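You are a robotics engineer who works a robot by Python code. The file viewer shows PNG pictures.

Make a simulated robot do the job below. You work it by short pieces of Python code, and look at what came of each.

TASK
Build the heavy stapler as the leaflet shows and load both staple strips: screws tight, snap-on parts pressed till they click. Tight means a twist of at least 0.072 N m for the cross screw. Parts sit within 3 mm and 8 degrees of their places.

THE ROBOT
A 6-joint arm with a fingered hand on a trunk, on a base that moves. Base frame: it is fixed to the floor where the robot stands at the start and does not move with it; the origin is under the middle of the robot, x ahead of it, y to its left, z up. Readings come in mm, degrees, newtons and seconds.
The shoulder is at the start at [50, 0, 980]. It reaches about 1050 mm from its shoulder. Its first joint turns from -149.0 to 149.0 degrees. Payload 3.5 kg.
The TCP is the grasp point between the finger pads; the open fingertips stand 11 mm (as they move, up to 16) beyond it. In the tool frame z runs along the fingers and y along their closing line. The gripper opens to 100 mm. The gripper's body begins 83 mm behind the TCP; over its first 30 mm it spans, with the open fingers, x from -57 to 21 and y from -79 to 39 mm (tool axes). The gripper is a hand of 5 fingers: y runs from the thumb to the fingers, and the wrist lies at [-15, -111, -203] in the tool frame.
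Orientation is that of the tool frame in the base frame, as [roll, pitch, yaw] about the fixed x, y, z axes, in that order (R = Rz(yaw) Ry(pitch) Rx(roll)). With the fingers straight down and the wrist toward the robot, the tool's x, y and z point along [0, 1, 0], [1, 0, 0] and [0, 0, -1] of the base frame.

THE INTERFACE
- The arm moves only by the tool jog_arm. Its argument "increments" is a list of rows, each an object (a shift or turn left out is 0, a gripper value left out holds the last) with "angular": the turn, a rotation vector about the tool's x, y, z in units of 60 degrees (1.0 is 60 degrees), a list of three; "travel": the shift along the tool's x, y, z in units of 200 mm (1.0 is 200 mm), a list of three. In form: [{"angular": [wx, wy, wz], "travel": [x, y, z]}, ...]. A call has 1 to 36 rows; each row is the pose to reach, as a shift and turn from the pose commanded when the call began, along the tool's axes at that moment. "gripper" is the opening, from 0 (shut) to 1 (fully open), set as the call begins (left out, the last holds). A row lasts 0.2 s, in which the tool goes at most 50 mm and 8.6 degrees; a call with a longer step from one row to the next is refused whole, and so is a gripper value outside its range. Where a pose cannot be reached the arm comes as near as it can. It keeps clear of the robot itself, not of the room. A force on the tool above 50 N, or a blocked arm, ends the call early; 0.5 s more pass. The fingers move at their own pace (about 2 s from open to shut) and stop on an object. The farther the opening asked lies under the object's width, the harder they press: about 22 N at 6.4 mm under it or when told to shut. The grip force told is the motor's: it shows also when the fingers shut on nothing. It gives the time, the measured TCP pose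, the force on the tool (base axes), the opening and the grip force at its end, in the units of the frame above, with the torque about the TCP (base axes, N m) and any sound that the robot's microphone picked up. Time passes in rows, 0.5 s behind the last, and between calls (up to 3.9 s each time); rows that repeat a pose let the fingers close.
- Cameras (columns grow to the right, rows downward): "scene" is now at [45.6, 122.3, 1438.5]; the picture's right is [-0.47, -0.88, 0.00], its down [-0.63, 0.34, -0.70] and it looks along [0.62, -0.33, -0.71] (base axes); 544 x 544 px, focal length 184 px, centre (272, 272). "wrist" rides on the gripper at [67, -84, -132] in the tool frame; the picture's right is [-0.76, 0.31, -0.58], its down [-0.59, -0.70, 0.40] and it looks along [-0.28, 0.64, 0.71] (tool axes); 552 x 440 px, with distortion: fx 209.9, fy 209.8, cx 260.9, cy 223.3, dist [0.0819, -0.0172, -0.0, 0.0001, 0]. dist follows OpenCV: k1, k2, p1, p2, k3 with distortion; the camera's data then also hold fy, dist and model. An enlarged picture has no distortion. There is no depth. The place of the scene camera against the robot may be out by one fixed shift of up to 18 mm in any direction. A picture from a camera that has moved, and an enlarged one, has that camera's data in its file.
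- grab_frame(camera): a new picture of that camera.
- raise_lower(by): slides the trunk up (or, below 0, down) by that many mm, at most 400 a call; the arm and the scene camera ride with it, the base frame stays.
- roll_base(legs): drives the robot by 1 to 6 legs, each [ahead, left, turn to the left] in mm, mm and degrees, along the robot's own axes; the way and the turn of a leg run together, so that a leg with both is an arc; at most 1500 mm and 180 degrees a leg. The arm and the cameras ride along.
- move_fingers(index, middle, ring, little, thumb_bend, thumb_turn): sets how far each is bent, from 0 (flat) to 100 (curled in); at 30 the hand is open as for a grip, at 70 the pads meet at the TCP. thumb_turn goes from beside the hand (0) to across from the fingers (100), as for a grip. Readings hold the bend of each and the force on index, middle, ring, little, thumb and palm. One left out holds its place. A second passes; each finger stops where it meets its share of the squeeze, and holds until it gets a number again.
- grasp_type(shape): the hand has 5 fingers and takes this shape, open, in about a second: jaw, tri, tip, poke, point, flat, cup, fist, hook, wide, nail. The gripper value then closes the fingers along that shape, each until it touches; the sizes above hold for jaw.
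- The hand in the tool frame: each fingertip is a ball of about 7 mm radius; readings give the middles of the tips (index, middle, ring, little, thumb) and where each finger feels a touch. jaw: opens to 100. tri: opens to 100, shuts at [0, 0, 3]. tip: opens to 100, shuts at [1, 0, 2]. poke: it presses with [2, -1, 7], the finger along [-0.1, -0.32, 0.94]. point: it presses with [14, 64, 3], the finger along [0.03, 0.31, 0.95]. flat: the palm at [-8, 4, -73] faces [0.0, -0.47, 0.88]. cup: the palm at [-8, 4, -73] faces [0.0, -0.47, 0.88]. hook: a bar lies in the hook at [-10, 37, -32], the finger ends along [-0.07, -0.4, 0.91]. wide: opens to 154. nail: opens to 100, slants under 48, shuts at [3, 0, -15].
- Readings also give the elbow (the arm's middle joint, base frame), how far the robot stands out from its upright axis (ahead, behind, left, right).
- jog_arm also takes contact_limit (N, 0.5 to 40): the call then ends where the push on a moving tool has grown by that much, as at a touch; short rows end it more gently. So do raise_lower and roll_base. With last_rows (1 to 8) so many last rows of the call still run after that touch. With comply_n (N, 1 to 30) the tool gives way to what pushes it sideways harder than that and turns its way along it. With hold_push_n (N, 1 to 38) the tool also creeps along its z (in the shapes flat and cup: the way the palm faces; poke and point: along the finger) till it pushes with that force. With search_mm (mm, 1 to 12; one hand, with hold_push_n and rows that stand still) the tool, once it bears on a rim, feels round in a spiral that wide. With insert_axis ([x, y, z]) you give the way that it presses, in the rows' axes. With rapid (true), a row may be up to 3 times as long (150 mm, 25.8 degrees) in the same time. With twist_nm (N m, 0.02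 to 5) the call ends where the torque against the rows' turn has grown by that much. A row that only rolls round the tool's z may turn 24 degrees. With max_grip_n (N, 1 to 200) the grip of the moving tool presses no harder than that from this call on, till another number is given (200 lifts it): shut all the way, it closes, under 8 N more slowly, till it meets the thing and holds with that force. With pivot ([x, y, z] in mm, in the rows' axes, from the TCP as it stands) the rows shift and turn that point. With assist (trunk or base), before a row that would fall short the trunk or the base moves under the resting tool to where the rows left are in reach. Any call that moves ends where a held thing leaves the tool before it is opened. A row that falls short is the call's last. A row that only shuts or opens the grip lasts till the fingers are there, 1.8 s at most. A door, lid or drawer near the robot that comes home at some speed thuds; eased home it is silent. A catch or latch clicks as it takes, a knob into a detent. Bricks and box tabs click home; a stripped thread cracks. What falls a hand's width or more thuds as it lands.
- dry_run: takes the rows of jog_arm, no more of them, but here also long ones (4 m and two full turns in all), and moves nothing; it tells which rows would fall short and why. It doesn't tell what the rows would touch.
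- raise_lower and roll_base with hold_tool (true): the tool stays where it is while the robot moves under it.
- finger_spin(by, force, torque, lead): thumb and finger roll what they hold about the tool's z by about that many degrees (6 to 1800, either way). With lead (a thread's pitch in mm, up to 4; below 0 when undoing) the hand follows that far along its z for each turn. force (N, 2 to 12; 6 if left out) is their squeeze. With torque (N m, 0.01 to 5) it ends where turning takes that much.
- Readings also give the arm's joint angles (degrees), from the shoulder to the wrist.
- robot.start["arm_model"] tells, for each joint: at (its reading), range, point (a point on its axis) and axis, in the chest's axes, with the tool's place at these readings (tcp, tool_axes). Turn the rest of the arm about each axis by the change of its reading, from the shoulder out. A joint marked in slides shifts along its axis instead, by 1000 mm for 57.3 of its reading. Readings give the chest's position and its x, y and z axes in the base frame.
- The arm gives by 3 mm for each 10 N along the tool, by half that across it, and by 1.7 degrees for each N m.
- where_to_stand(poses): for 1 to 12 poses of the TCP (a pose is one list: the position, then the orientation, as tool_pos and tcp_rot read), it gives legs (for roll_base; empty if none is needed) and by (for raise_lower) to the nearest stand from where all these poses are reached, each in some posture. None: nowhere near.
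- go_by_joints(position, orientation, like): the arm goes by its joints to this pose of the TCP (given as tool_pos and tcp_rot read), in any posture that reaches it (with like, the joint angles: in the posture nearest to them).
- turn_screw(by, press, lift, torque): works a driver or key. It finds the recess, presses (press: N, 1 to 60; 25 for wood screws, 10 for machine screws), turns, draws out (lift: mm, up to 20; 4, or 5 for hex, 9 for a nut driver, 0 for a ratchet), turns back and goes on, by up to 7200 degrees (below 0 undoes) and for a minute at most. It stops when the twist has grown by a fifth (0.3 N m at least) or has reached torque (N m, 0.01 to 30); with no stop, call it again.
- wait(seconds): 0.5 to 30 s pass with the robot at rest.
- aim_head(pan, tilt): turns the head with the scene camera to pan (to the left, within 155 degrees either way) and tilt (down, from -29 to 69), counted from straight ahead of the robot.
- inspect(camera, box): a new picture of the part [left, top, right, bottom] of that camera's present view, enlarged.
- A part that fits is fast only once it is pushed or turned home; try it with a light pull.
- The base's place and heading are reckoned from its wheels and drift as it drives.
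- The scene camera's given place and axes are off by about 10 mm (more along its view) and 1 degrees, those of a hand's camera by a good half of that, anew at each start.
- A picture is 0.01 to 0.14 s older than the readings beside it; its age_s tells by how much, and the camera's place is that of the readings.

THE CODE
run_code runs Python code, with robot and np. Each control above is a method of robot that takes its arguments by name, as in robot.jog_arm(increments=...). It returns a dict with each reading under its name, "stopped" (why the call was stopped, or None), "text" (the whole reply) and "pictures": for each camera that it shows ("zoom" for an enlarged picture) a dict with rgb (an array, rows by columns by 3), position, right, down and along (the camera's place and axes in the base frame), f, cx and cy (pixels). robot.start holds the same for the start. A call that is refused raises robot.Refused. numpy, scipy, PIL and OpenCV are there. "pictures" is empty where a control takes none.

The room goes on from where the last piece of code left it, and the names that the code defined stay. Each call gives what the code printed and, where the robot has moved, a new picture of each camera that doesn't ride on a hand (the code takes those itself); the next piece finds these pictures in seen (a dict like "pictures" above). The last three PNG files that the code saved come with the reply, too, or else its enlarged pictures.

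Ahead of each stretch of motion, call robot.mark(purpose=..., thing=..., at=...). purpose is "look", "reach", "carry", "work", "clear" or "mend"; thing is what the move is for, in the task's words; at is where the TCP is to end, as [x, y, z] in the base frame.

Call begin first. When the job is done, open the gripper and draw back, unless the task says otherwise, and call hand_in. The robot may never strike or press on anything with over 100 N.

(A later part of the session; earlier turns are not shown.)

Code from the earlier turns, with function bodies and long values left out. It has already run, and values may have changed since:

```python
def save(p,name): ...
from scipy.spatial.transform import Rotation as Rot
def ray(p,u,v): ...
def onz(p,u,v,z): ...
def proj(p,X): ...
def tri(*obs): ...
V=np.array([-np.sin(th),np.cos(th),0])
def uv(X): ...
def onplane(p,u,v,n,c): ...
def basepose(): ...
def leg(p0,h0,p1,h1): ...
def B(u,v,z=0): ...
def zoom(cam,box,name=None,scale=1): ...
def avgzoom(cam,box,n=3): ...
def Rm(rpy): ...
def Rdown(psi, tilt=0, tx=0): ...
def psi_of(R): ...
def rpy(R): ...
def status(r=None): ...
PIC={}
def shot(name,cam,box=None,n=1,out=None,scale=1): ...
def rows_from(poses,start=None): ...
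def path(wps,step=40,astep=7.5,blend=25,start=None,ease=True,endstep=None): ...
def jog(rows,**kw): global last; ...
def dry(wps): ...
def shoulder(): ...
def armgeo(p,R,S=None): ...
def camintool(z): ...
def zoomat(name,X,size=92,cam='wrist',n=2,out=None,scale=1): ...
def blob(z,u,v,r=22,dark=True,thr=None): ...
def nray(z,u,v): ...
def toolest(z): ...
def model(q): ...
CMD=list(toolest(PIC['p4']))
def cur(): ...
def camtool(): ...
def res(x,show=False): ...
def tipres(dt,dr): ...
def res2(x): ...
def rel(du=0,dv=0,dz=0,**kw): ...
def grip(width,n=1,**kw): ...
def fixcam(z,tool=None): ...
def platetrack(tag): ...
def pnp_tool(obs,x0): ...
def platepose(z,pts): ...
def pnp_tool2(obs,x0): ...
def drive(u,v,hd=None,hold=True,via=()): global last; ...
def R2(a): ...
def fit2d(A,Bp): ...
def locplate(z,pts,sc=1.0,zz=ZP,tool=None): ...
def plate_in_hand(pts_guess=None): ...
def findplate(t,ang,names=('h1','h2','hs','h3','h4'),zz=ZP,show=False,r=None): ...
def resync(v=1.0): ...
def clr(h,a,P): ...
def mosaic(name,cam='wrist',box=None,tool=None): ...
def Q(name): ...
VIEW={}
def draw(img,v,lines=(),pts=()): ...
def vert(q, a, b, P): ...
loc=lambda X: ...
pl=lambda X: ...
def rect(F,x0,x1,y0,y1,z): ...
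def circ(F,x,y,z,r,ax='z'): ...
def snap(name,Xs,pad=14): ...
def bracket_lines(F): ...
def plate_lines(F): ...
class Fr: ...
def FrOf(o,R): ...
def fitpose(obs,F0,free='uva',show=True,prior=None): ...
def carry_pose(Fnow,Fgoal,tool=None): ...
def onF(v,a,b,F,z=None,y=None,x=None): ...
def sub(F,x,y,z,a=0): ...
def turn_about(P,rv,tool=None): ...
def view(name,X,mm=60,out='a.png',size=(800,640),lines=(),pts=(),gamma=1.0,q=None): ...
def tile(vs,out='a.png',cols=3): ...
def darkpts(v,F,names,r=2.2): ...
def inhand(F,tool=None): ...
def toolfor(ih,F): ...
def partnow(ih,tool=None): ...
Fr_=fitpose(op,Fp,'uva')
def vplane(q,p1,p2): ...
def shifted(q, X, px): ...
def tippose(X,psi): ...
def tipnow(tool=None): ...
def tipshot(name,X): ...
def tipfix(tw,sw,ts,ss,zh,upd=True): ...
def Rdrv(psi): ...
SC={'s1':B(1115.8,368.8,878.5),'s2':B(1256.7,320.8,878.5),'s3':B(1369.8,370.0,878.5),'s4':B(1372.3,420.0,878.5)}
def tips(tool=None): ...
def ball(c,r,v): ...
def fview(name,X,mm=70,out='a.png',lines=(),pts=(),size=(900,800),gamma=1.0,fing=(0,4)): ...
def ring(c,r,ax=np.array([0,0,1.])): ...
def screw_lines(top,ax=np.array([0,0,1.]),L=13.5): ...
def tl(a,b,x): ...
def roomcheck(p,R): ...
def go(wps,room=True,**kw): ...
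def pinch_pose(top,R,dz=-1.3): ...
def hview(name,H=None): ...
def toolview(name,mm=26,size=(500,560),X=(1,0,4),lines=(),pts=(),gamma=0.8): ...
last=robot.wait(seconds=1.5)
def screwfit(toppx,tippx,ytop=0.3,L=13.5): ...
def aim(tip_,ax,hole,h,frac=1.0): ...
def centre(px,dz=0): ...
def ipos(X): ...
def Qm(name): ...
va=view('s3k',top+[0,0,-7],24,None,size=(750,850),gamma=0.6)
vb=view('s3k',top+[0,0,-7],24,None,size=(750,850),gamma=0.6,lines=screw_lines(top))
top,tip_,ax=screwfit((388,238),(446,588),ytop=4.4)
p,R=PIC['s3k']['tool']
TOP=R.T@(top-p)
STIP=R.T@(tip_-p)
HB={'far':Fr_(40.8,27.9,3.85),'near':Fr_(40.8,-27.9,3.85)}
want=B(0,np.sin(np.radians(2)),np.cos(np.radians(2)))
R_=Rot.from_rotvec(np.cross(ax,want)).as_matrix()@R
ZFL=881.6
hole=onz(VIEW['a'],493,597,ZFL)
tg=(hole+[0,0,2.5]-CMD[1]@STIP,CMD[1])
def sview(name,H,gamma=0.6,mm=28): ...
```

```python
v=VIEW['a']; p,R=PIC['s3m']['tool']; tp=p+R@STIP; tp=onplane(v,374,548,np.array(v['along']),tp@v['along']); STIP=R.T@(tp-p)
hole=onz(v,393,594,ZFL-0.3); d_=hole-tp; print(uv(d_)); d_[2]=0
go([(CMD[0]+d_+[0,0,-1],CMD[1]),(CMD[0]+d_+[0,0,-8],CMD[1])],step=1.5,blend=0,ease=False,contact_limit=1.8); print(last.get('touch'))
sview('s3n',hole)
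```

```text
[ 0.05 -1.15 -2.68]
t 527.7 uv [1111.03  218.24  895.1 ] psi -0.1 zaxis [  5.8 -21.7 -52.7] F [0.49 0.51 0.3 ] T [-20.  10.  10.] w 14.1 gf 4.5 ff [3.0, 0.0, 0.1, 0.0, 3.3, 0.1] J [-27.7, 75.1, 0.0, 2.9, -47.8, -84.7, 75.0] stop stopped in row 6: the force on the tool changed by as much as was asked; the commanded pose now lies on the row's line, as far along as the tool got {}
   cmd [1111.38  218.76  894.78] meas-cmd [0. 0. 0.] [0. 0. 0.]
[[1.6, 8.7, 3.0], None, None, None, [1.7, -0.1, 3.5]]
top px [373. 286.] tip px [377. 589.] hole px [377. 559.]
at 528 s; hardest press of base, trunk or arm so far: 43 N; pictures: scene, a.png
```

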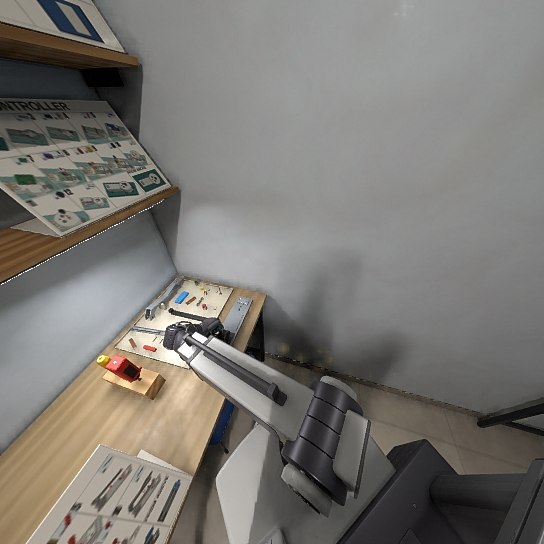

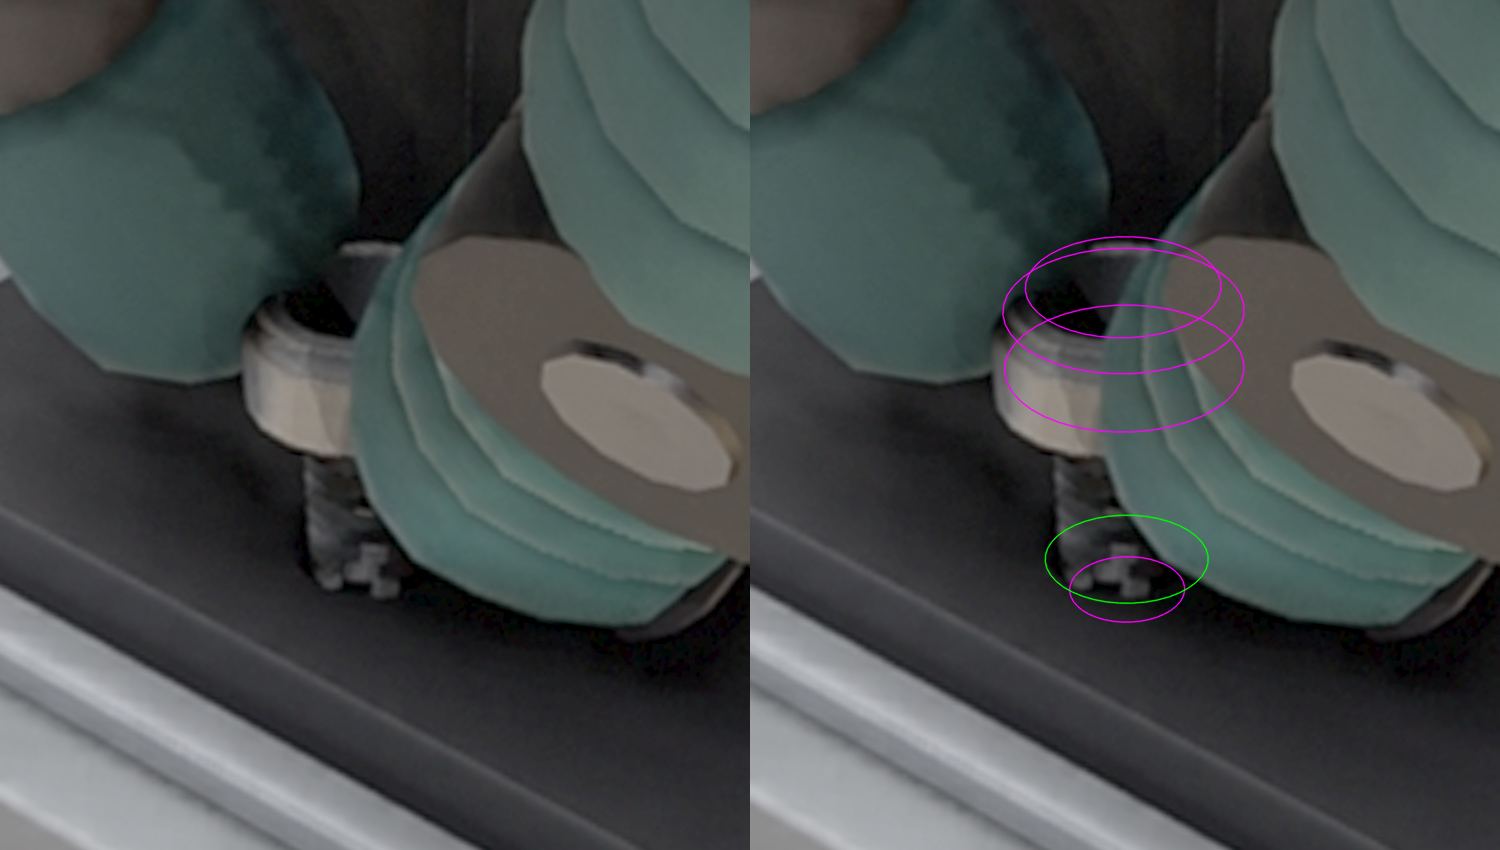

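```python
go([(CMD[0]+B(0.2,0.3,-4.5),CMD[1])],step=1.2,ease=False,contact_limit=2.5); print(last.get('touch'))
sview('s3o',hole)
```

```text
t 528.7 uv [1110.78  217.91  894.  ] psi -0.1 zaxis [  5.8 -21.7 -52.7] F [0.58 0.07 0.2 ] T [  4. -22.  20.] w 14.1 gf 4.4 ff [3.0, 0.1, 0.0, 0.1, 3.7, 0.0] J [-27.7, 75.1, 0.0, 2.9, -47.8, -84.8, 75.0] stop stopped in row 2: the force on the tool changed by as much as was asked; the commanded pose now lies on the row's line, as far along as the tool got {}
   cmd [1110.6   217.94  894.75] meas-cmd [0. 0. 0.] [0. 0. 0.]
[[0.4, 8.6, 3.2], None, None, None, [1.3, -0.7, 4.9]]
top px [389. 286.] tip px [392. 589.] hole px [362. 559.]
at 529 s; hardest press of base, trunk or arm so far: 43 N; pictures: scene, a.png
```

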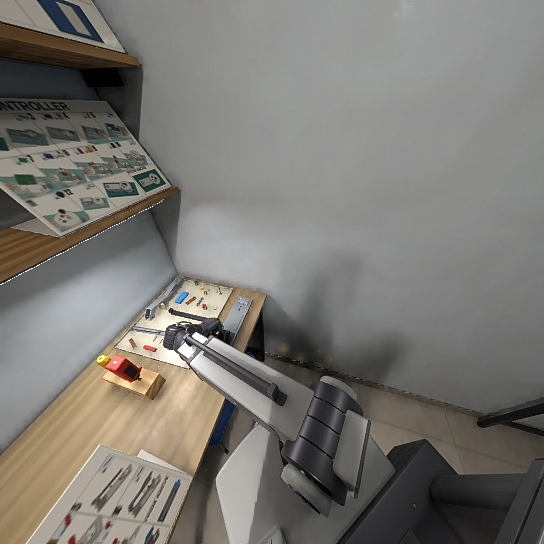

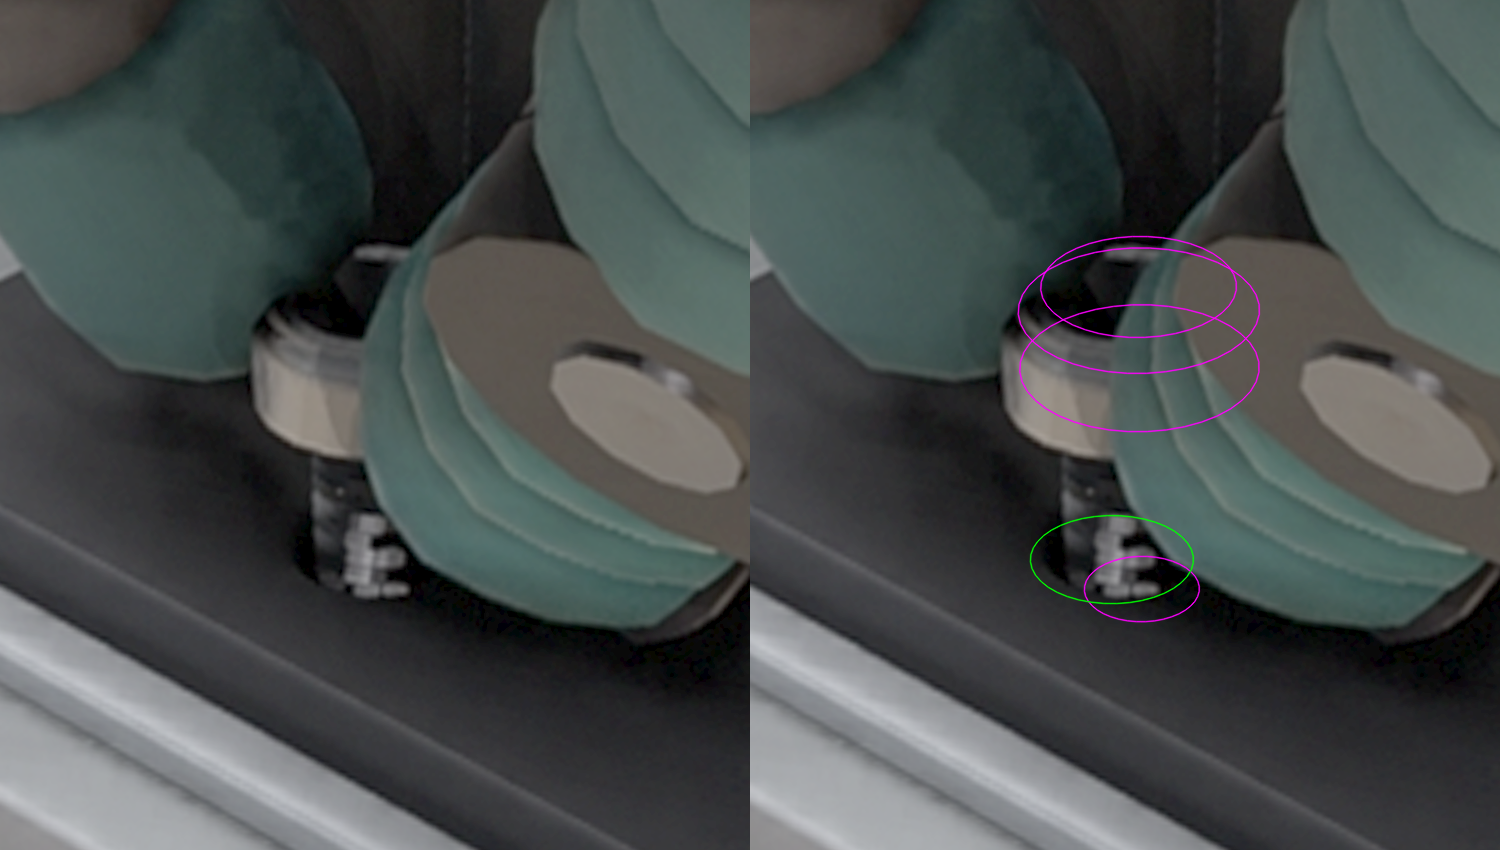

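```python
tp=CMD[0]+CMD[1]@STIP; rv=V*6.5   # top toward +u
print(uv(Rot.from_rotvec(rv,degrees=True).apply([0,0,1.])))
w1=turn_about(tp,rv); w1=(w1[0]+B(0,0.4,0),w1[1])
go([w1,(w1[0]+[0,0,-3.5],w1[1])],step=1.2,astep=2.5,blend=0,ease=False,contact_limit=2.5); print(last.get('touch'))
sview('s3p',hole)
```

```text
[0.11 0.   0.99]
t 530.3 uv [1112.96  218.85  894.9 ] psi 0.3 zaxis [ -0.1 -21.6 -53.1] F [0.57 0.57 1.6 ] T [-30. -11. -10.] w 12.9 gf 2.7 ff [1.8, 0.0, 0.0, 0.0, 1.5, 0.0] J [-25.2, 76.8, 0.0, 3.1, -41.9, -84.5, 69.4] stop stopped in row 6: the force on the tool changed by as much as was asked; the commanded pose now lies on the row's line, as far along as the tool got {}
   cmd [1113.19  218.71  895.04] meas-cmd [0. 0. 0.] [0. 0. 0.]
[[3.3, 9.7, 7.1], None, None, None, [2.2, 2.0, 5.0]]
top px [357. 288.] tip px [391. 589.] hole px [393. 557.]
at 530 s; hardest press of base, trunk or arm so far: 43 N; pictures: scene, a.png
```

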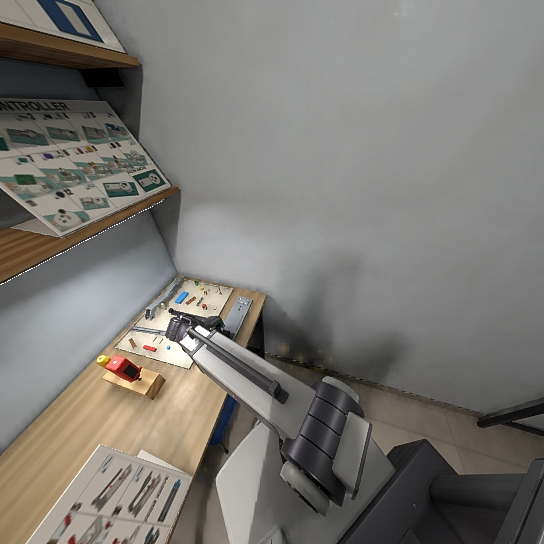

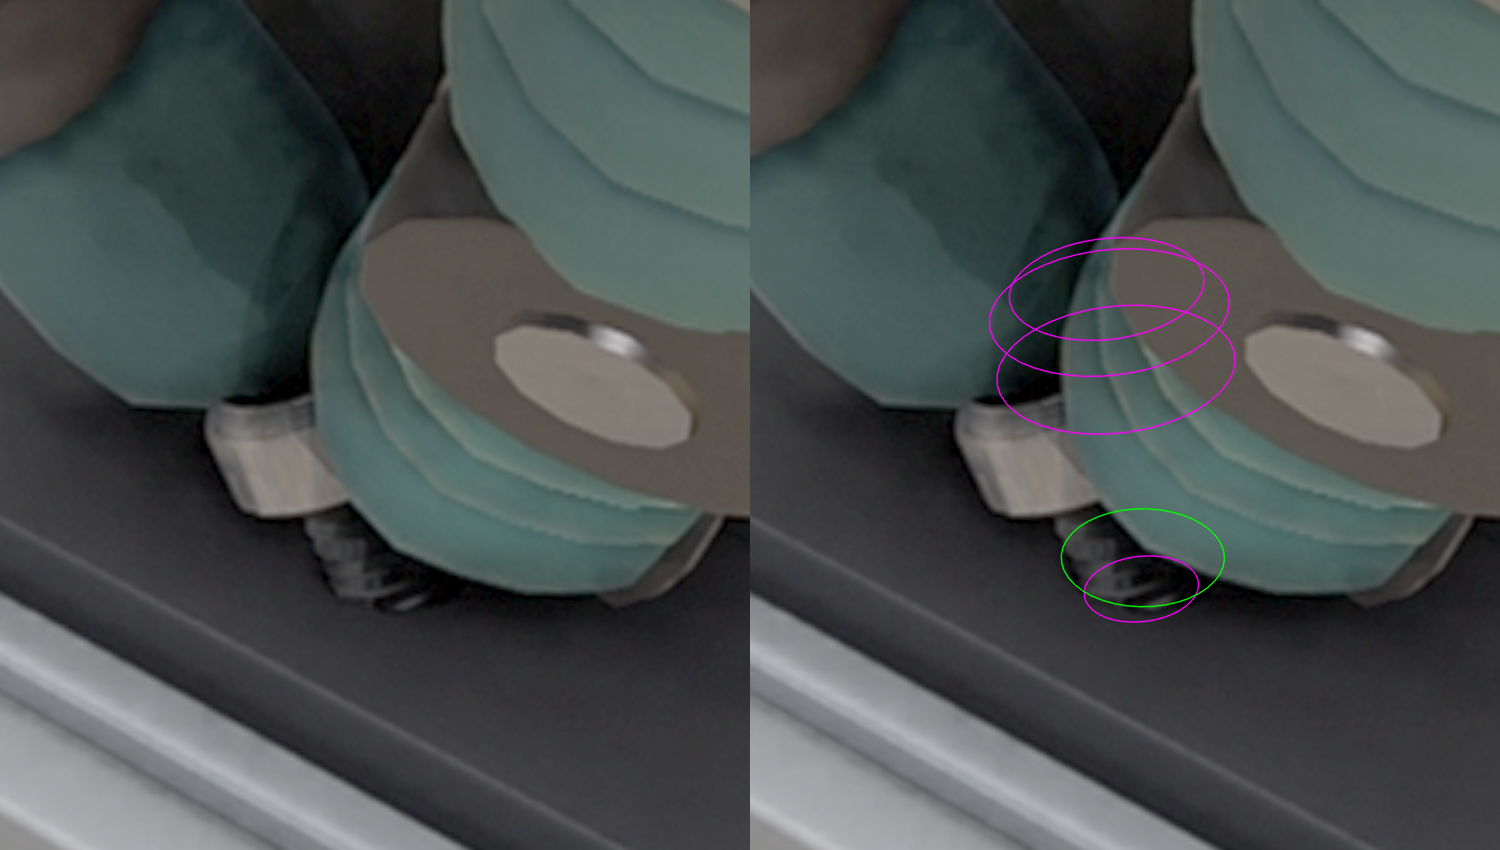

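```python
robot.mark(purpose='clear',thing='cross screw',at=[float(a) for a in CMD[0]+[0,0,5]])
grip(18,n=2); rel(dv=1.0,dz=3,step=3)
sview('s3q',hole); print(last['fingertips'])
```

```text
t 533.0 uv [1112.43  220.84  896.4 ] psi 0.2 zaxis [ -0.1 -21.6 -53.1] F [-0.9   0.18 -0.1 ] T [ 6. -8.  0.] w 18.5 gf 0.0 ff [0.0, 0.0, 0.0, 0.0, 0.0, 0.1] J [-25.3, 77.1, 0.0, 3.1, -41.9, -84.8, 69.3] stop None {}
   cmd [1112.17  220.03  897.09] meas-cmd [-1.37  0.44 -1.28] [ 0.    0.04 -0.06]
top px [356. 278.] tip px [391. 580.] hole px [393. 565.]
[[-0.2, 17.3, 3.2], [-9.1, -10.6, -32.5], [-24.5, -18.0, -40.9], [-33.1, -16.2, -49.1], [0.8, -17.1, 2.9]]
at 533 s; hardest press of base, trunk or arm so far: 43 N; pictures: scene, a.png
```

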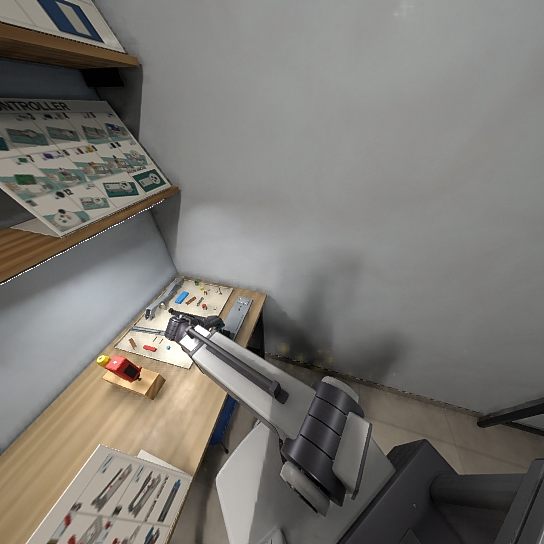

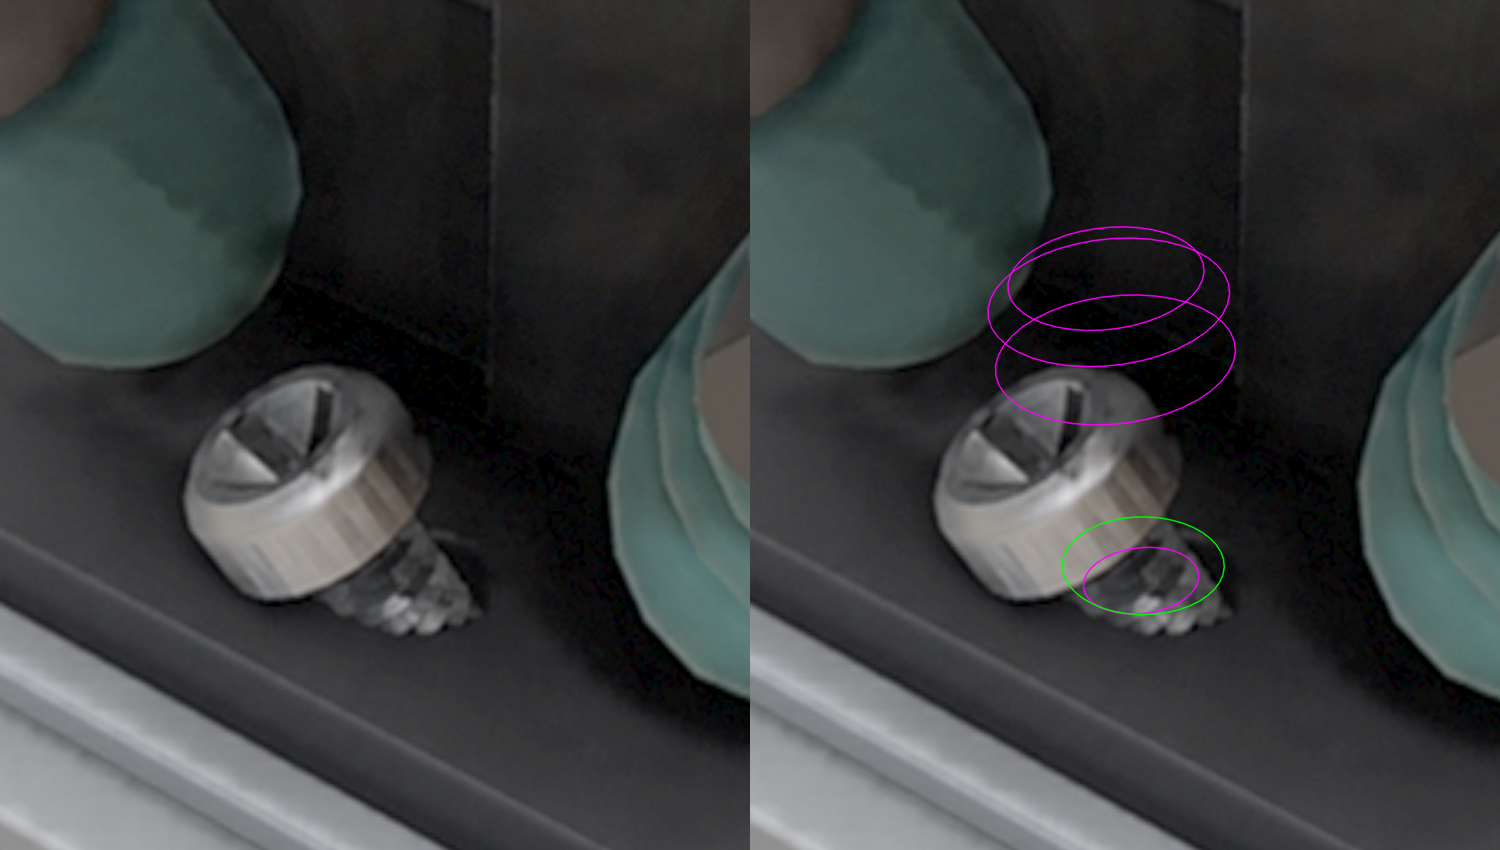

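```python
z=PIC['s3q']; p,R=z['tool']; hole=onz(VIEW['a'],410,585,ZFL); print(uv(hole))
robot.mark(purpose='mend',thing='cross screw leaning in the bracket hole',at=[float(a) for a in hole+B(-5,7,12)])
R_=Rot.from_rotvec(V*8,degrees=True).as_matrix()@CMD[1]; IDX=np.array([0.8,17.0,3.1]); e_=B(np.cos(np.radians(44)),np.sin(np.radians(44)))
def ipos(X,R): return (X-R@IDX,R)
go([ipos(hole+e_*17.5+[0,0,13],R_),ipos(hole+e_*17+[0,0,5.5],R_)],step=3,astep=3,blend=1,contact_limit=2); print(last.get('touch'),'ball height',(CMD[0]+CMD[1]@IDX)[2]-ZFL)
snap('s3r',[hole,tips()[0]],pad=14); fview('s3r',hole+e_*5+[0,0,6],40,gamma=0.6,lines=[(ring(hole,3.1),(0,255,0))]);
```

```text
[1114.63  219.45  881.6 ]
t 535.1 uv [1110.75  231.95  893.5 ] psi 0.1 zaxis [ -7.1 -21.6 -52.6] F [-0.05 -0.42 -0.4 ] T [-6.  8.  0.] w 18.5 gf 0.0 ff [0.0, 0.0, 0.0, 0.0, 0.1, 0.0] J [-23.2, 78.4, 0.0, 4.2, -35.0, -85.7, 63.8] stop None {}
   cmd [1110.76  231.84  892.88] meas-cmd [0.63 0.49 0.49] [-0.03 -0.43 -0.01]
None ball height 5.7689093206682855
at 535 s; hardest press of base, trunk or arm so far: 43 N; pictures: scene, a.png
```

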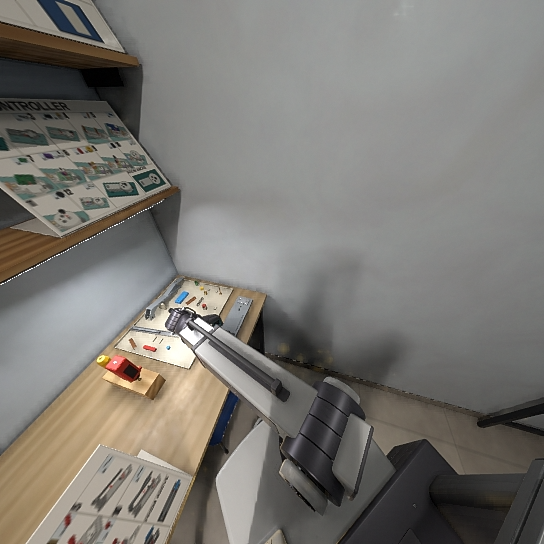

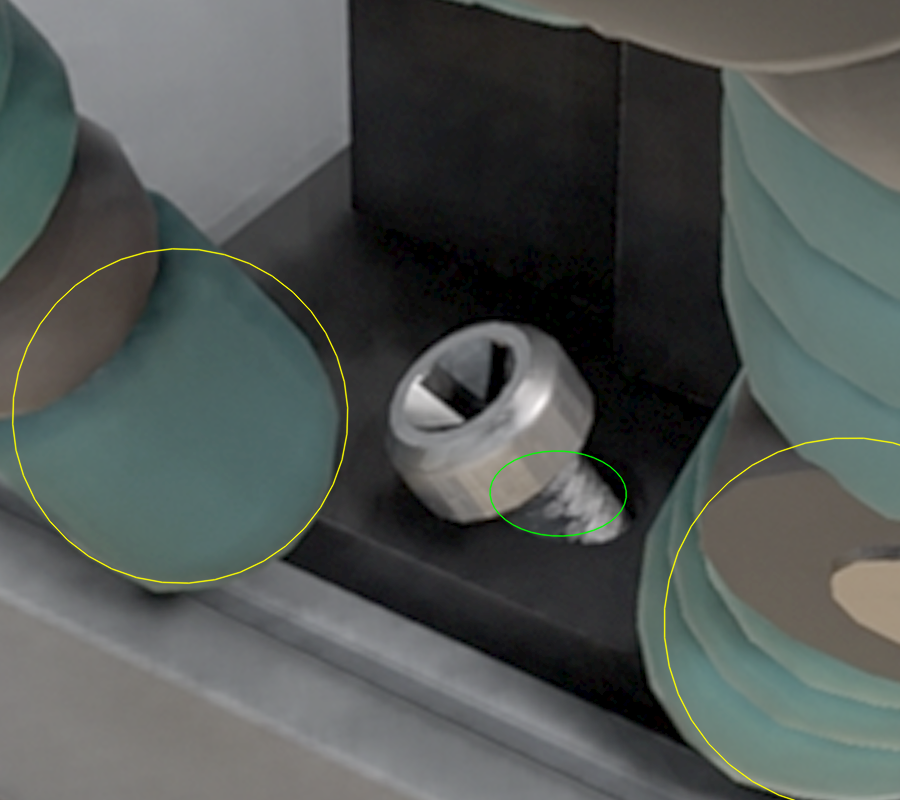

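```python
p_=CMD[0].copy()
go([(p_-e_*2.8+[0,0,1.0],CMD[1]),(p_-e_*7.2+[0,0,3.8],CMD[1])],step=1.3,blend=0.5,ease=False,contact_limit=5); print(last.get('touch'))
snap('s3s',[hole,tips()[0]],pad=14); fview('s3s',hole+e_*3+[0,0,6],36,gamma=0.6,lines=[(ring(hole,3.1),(0,255,0))]);
```

```text
t 536.8 uv [1106.75  227.32  897.5 ] psi 0.1 zaxis [ -7.1 -21.6 -52.6] F [0.61 0.85 0.3 ] T [ 12. -16. -20.] w 18.5 gf 0.2 ff [0.3, 0.0, 0.0, 0.1, 0.1, 0.1] J [-23.6, 78.7, 0.0, 3.8, -34.9, -86.2, 64.0] stop None {}
   cmd [1105.75  226.98  896.86] meas-cmd [0.52 0.45 0.56] [ 0.02 -0.27 -0.01]
None
at 537 s; hardest press of base, trunk or arm so far: 43 N; pictures: scene, a.png
```

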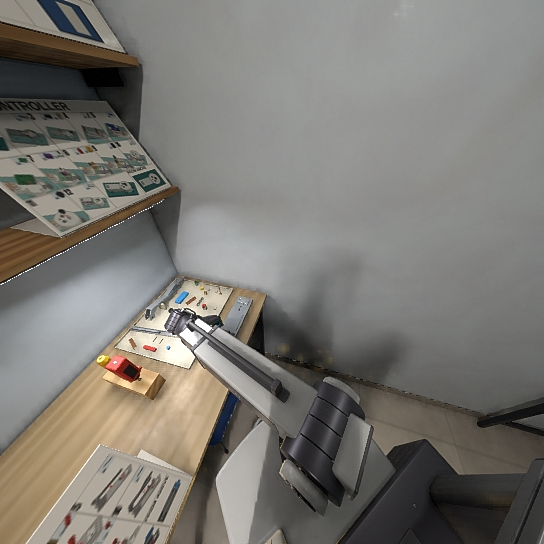

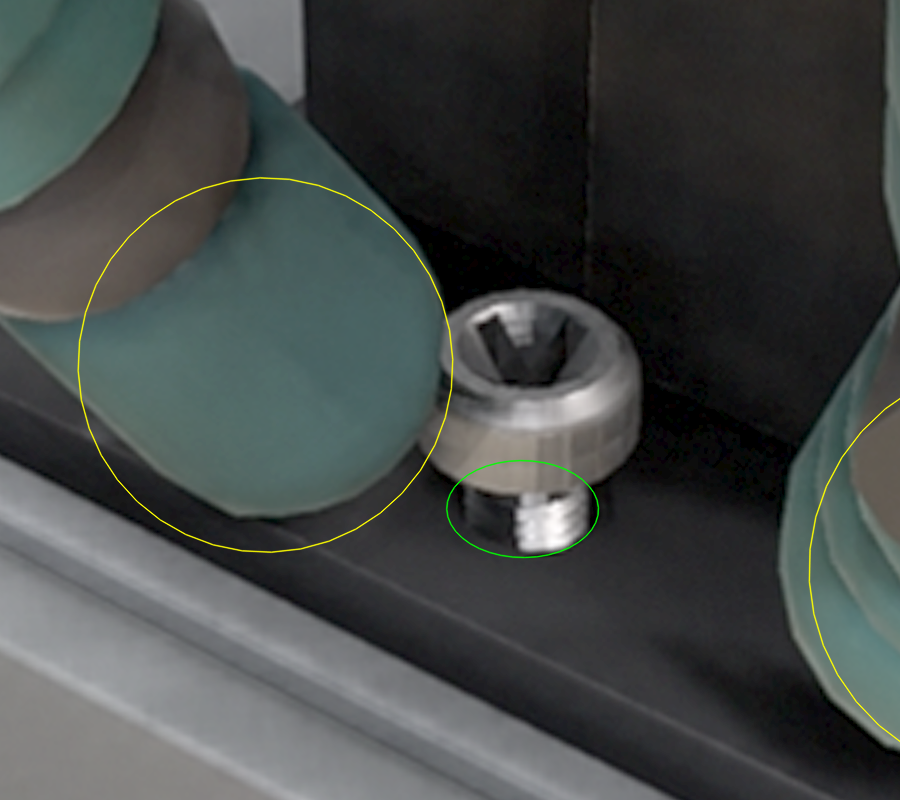

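```python
HB['far']=onz(VIEW['a'],530,507,ZFL); print(uv(HB['far']))
R_=Rdown(13,tilt=6); SC['s1']=B(1115.0,368.0,880)
robot.mark(purpose='reach',thing='cross screw (s1)',at=[float(a) for a in SC['s1']])
go([(CMD[0]+e_*3+[0,0,4],CMD[1]),(CMD[0]+B(4,14,40),CMD[1]),(SC['s1']+B(0,-20,55),R_),(SC['s1']+[0,0,35],R_)],step=25,blend=8,gripper=0.16)
drive(654,-321,hold=True)
go([pinch_pose(SC['s1']+[0,0,13],R_)],step=12)
snap('s1a',[SC['s1'],tips()[0],tips()[4]],pad=12)
fview('s1a',SC['s1']+[0,0,2],40,lines=screw_lines(SC['s1']),gamma=0.8); print(last['fingertips'])
```

```text
[1114.44  219.2   881.6 ]
t 539.0 uv [1116.01  366.48  914.7 ] psi 12.9 zaxis [ -1.3   5.7 -57. ] F [-0.33 -0.39  0.6 ] T [10. 20. 10.] w 14.5 gf 0.0 ff [0.1, 0.1, 0.1, 0.0, 0.0, 0.0] J [-24.9, 80.2, 0.0, 4.4, -32.6, -58.1, 70.9] stop None {}
   cmd [1115.28  367.81  914.83] meas-cmd [ 1.04 -0.71 -0.64] [-0.09 -0.05 -0.18]
t 542.8 uv [1118.04  367.3   915.4 ] psi 12.6 zaxis [ -1.3   5.7 -57. ] F [-0.54  0.21  0.4 ] T [14. -2.  0.] w 14.5 gf 0.0 ff [0.1, 0.1, 0.0, 0.1, 0.0, 0.1] J [-16.0, 82.0, 0.0, 11.6, -28.4, -55.1, 60.6] stop None {}
   base [ 650.04 -316.15] 44.6
t 543.9 uv [1117.08  366.42  893.1 ] psi 12.6 zaxis [ -1.3   5.7 -57. ] F [ 1.16  0.14 -0.2 ] T [-18. -26. -20.] w 14.5 gf 0.0 ff [0.0, 0.1, 0.0, 0.0, 0.0, 0.0] J [-16.2, 80.2, 0.0, 11.7, -29.1, -53.6, 61.9] stop None {}
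   cmd [1116.03  366.19  893.3 ] meas-cmd [ 1.32 -1.27 -0.16] [-0.07 -0.02 -0.33]
[[1.6, 15.0, 3.0], [-9.3, -12.1, -32.0], [-24.4, -17.7, -39.2], [-33.5, -16.8, -47.8], [0.1, -15.7, 3.2]]
at 544 s; hardest press of base, trunk or arm so far: 43 N; pictures: scene, a.png
```

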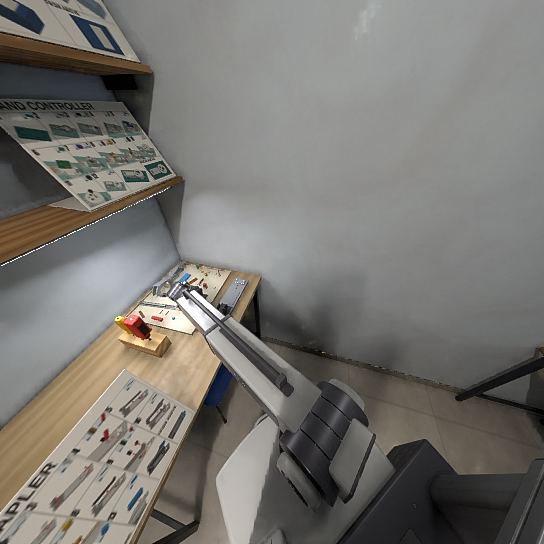

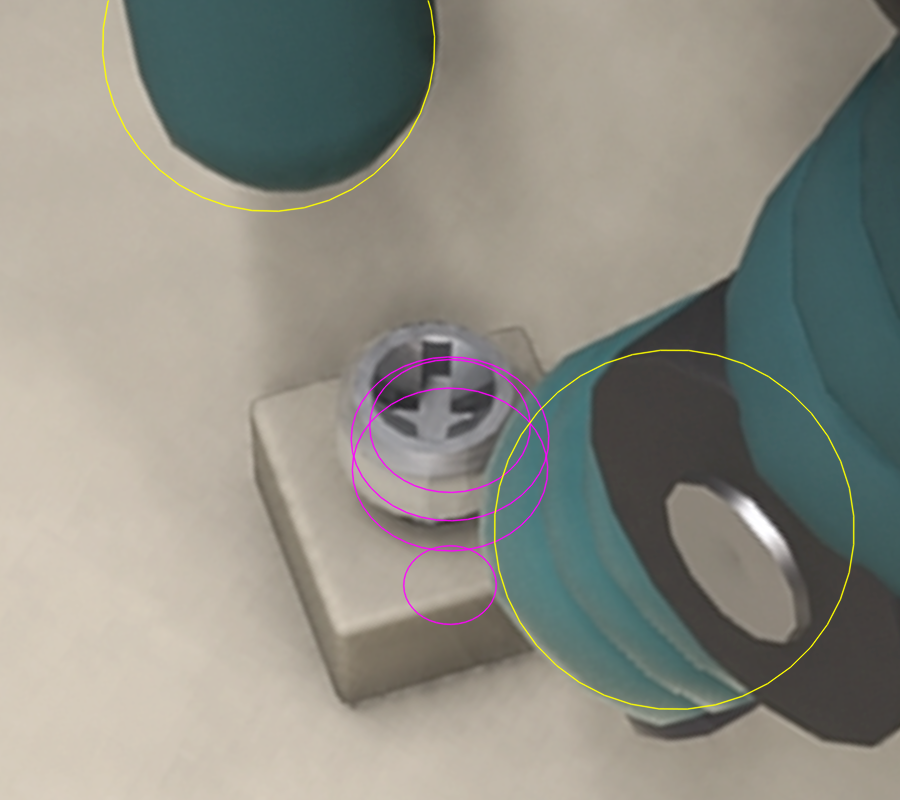

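```python
top=onz(VIEW['a'],435,390,880.0); print(uv(top)); SC['s1']=top
go([pinch_pose(top,R_,dz=-1.2)],step=6,upd=False)
hview('s1b')
```

```text
[1117.04  368.02  880.  ]
t 545.1 uv [1116.54  368.41  880.2 ] psi 13.2 zaxis [ -1.3   5.8 -57. ] F [ 0.19 -0.74 -1.1 ] T [ -4. -28.   0.] w 14.5 gf 0.1 ff [0.1, 0.0, 0.1, 0.1, 0.1, 0.1] J [-16.1, 79.1, 0.0, 11.9, -29.3, -52.4, 62.0] stop None {}
   cmd [1117.28  366.97  880.5 ] meas-cmd [-1.17  0.83 -0.54] [-0.1  -0.1   0.28]
top px [375. 377.]
at 545 s; hardest press of base, trunk or arm so far: 43 N; pictures: scene, a.png
```

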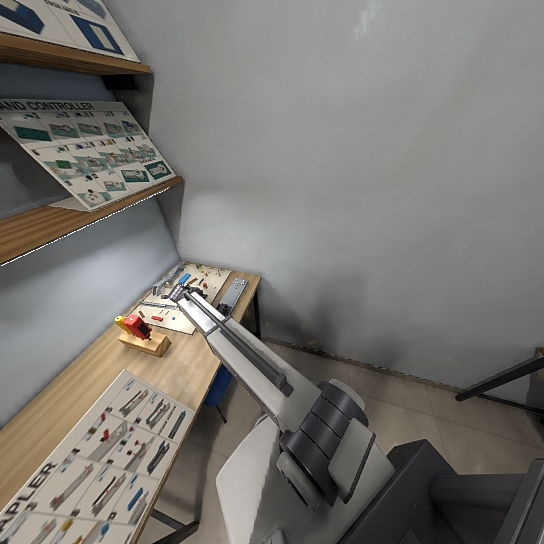

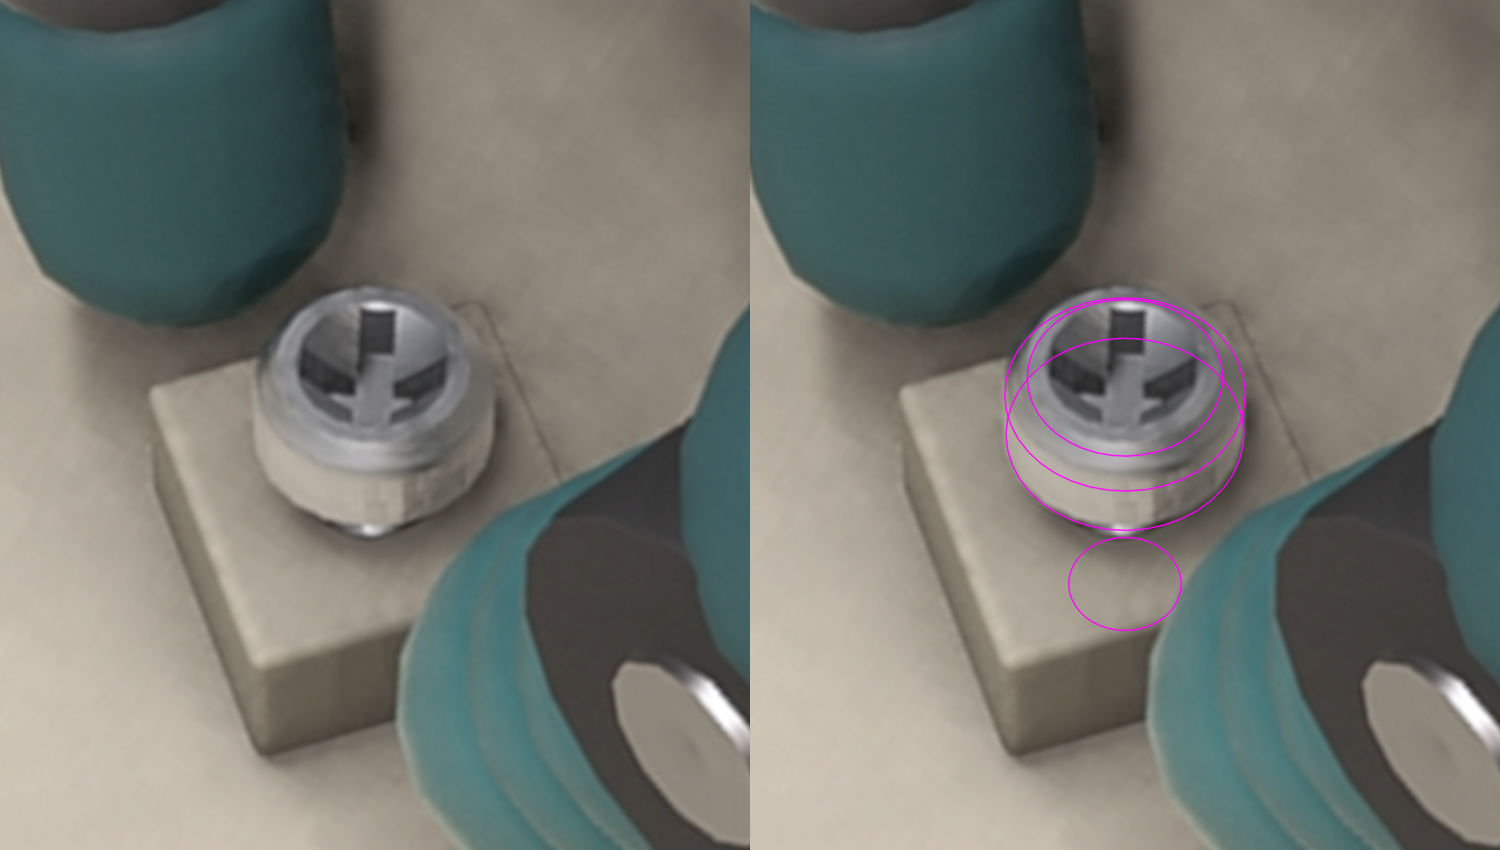

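```python
grip(3,n=5,max_grip_n=5.5); status(); print(last['fingertips'],last.get('touch'))
snap('s1c',[CMD[0]],pad=14)
tile([toolview(n_,pts=[(1,0,1.7),(1,0,5.5)]) for n_ in ('s2b','s1b','s1c')])
```

```text
t 547.0 uv [1116.57  368.05  880.4 ] psi 13.2 zaxis [ -1.3   5.8 -57. ] F [-0.32  0.89  0.3 ] T [28. -4.  0.] w 9.1 gf 5.5 ff [4.1, 0.0, 0.1, 0.0, 4.4, 0.1] J [-16.1, 79.1, 0.0, 11.9, -29.3, -52.4, 62.0] stop None {}
[[0.5, 10.7, 2.0], [-7.7, -15.4, -42.5], [-22.8, -19.1, -49.0], [-31.0, -17.4, -59.0], [0.2, -10.8, 3.4]] [[0.9, 4.6, 3.2], None, None, None, [0.1, -3.1, 2.9]]
at 547 s; hardest press of base, trunk or arm so far: 43 N; pictures: scene, a.png
```

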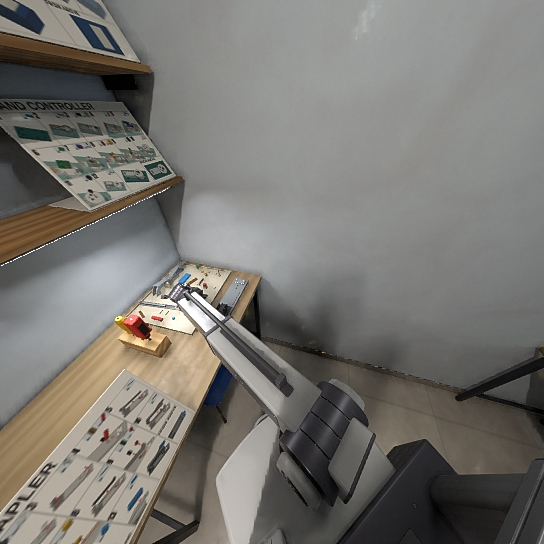

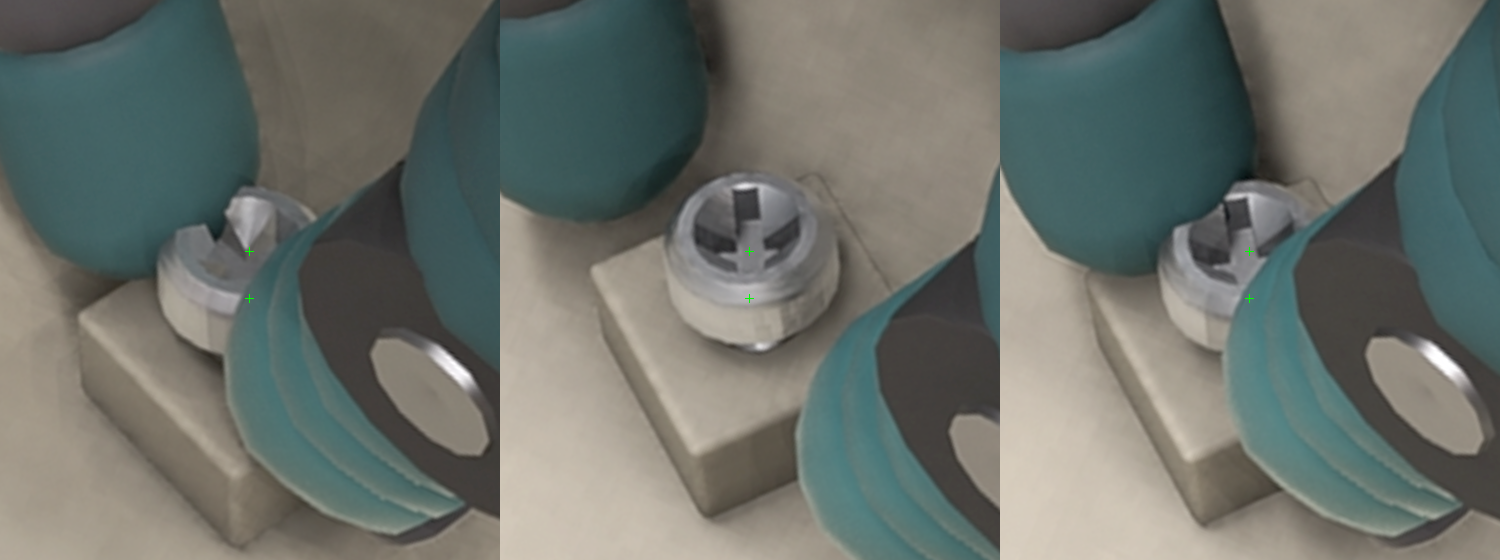

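```python
TOP=np.array([1.2,0.2,0.7]); STIP=TOP+CMD[1].T@np.array([0,0,-13.5])
HB['near']=HB['far']+B(-1.4,-55.8)+B(1.0,0)
R_=Rdown(13,tilt=8); tg=(HB['near']+B(0,-7,10)-R_@STIP,R_); print(armgeo(*tg))
robot.mark(purpose='carry',thing='cross screw to the bracket hole',at=[float(a) for a in tg[0]+B(0,7,-12)])
p_=CMD[0].copy()
go([(p_+[0,0,10],CMD[1])],step=3.5,ease=False,upd=False)
assert min(last['finger forces'][0],last['finger forces'][4])>2.5
go([(p_+B(0,-30,78),CMD[1]),(B(1115,150,960),R_),(tg[0]+B(0,-5,25),R_),tg],step=30,blend=18)
print(last.get('touch'))
snap('s1d',[CMD[0],HB['near'],Fr_(45.6,-18.6,46.3),Fr_(12,-18.6,46.3),Fr_(66,-36,4)],pad=12)
p,R=PIC['s1d']['tool']; top=p+R@TOP
view('s1d',HB['near']+[0,0,12],60,size=(1000,900),gamma=0.6,lines=[(ring(HB['near'],3),(0,255,0))]+screw_lines(top,(top-p-R@STIP)/13.5));
```

```text
{'W': array([1015.78,   87.67, 1104.55]), 'L': 506, 'elev': -12, 'bend': 45}
t 548.0 uv [1116.06  367.4   890.2 ] psi 13.2 zaxis [ -1.3   5.8 -57. ] F [ 0.32 -0.25 -0.1 ] T [ 2. 14.  0.] w 8.5 gf 5.4 ff [4.3, 0.0, 0.0, 0.0, 4.3, 0.0] J [-16.1, 80.0, 0.0, 11.8, -29.0, -53.2, 61.5] stop None {}
   cmd [1117.28  366.97  890.5 ] meas-cmd [-0.95  0.16  0.42] [-0.08 -0.12  0.25]
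t 550.8 uv [1114.99  153.81  905.7 ] psi 13.5 zaxis [ -1.7   7.7 -56.8] F [ 0.04 -0.22  0.7 ] T [-6.  8. 20.] w 8.4 gf 5.8 ff [4.3, 0.0, 0.0, 0.0, 4.2, 0.0] J [-3.6, 77.8, 0.0, 1.5, -21.1, -44.5, 48.0] stop None {}
   cmd [1114.4   154.25  905.53] meas-cmd [ 0.39 -0.96 -0.21] [-0.05 -0.16  0.54]
[[1.2, 5.2, 2.4], None, None, None, [0.0, -4.1, 2.6]]
at 551 s; hardest press of base, trunk or arm so far: 43 N; pictures: scene, a.png
```

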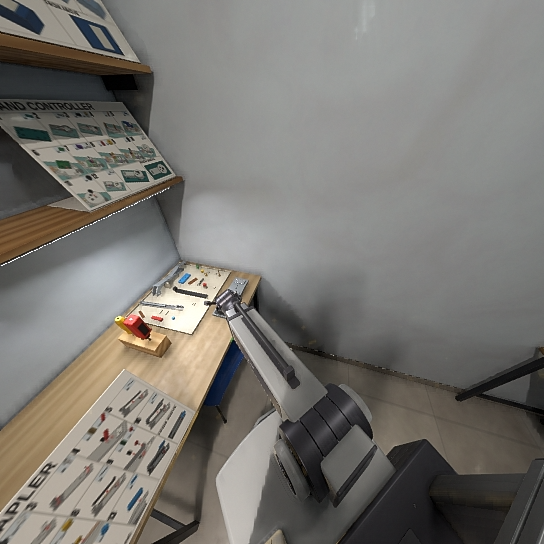

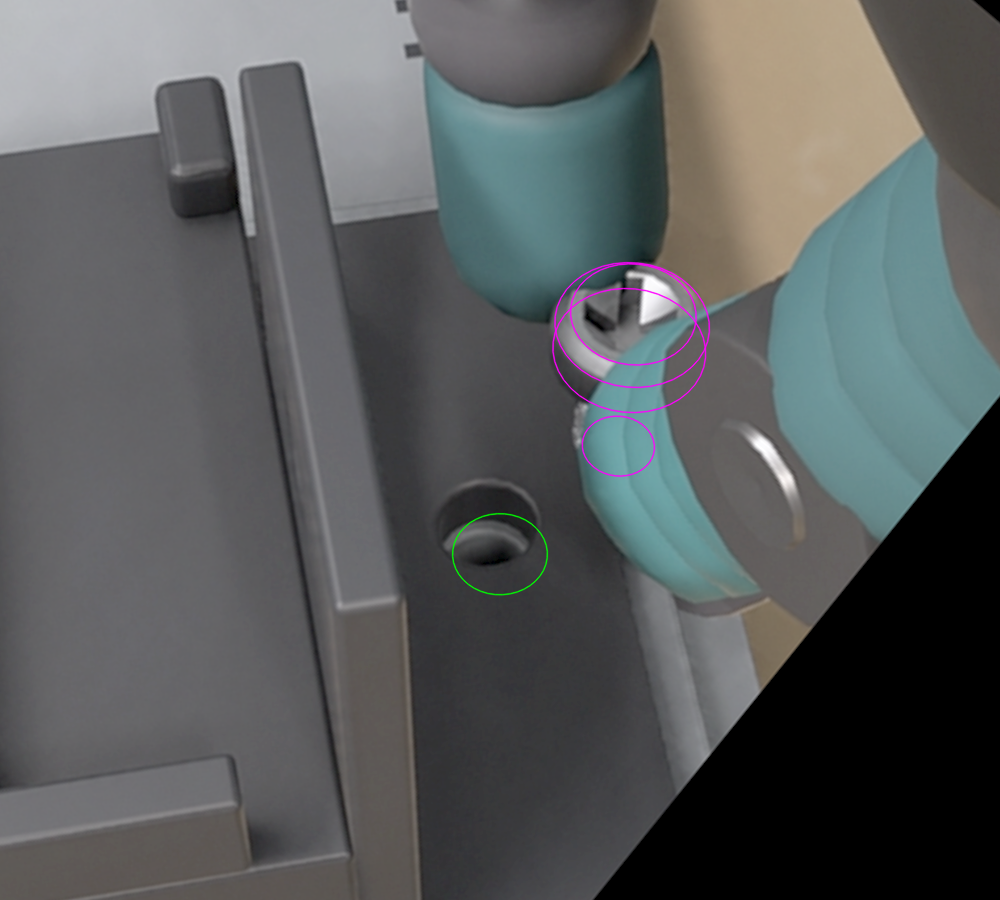

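```python
v=VIEW['a']; STIP=STIP+R.T@(-0.55*np.array(v['right'])); TOP=TOP+R.T@(-0.15*np.array(v['right']))
hole=onz(v,487,521,ZFL); print(uv(hole)); HB['near']=hole
R_=Rot.from_rotvec(V*1.5,degrees=True).as_matrix()@CMD[1]
tg=(hole+[0,0,2.0]-R_@STIP,R_)
go([(tg[0]+B(0,-0.5,3),R_),tg],step=4,blend=2,contact_limit=2,upd=False); print(last.get('touch'))
sview('s1e',hole)
```

```text
[1116.61  163.71  881.6 ]
t 552.2 uv [1115.38  161.46  897.8 ] psi 13.5 zaxis [ -3.5   7.8 -56.7] F [-0.11 -0.34  0.3 ] T [-30. -11. -10.] w 8.4 gf 5.5 ff [4.2, 0.1, 0.1, 0.0, 4.2, 0.1] J [-3.4, 77.6, 0.0, 2.2, -19.1, -45.3, 47.1] stop None {}
   cmd [1117.05  161.42  897.61] meas-cmd [-1.11 -0.08 -0.17] [0.06 0.23 0.17]
[[0.5, 5.6, 2.1], None, None, None, [0.4, -4.2, 3.1]]
top px [385. 301.] tip px [366. 513.] hole px [366. 540.]
at 552 s; hardest press of base, trunk or arm so far: 43 N; pictures: scene, a.png
```

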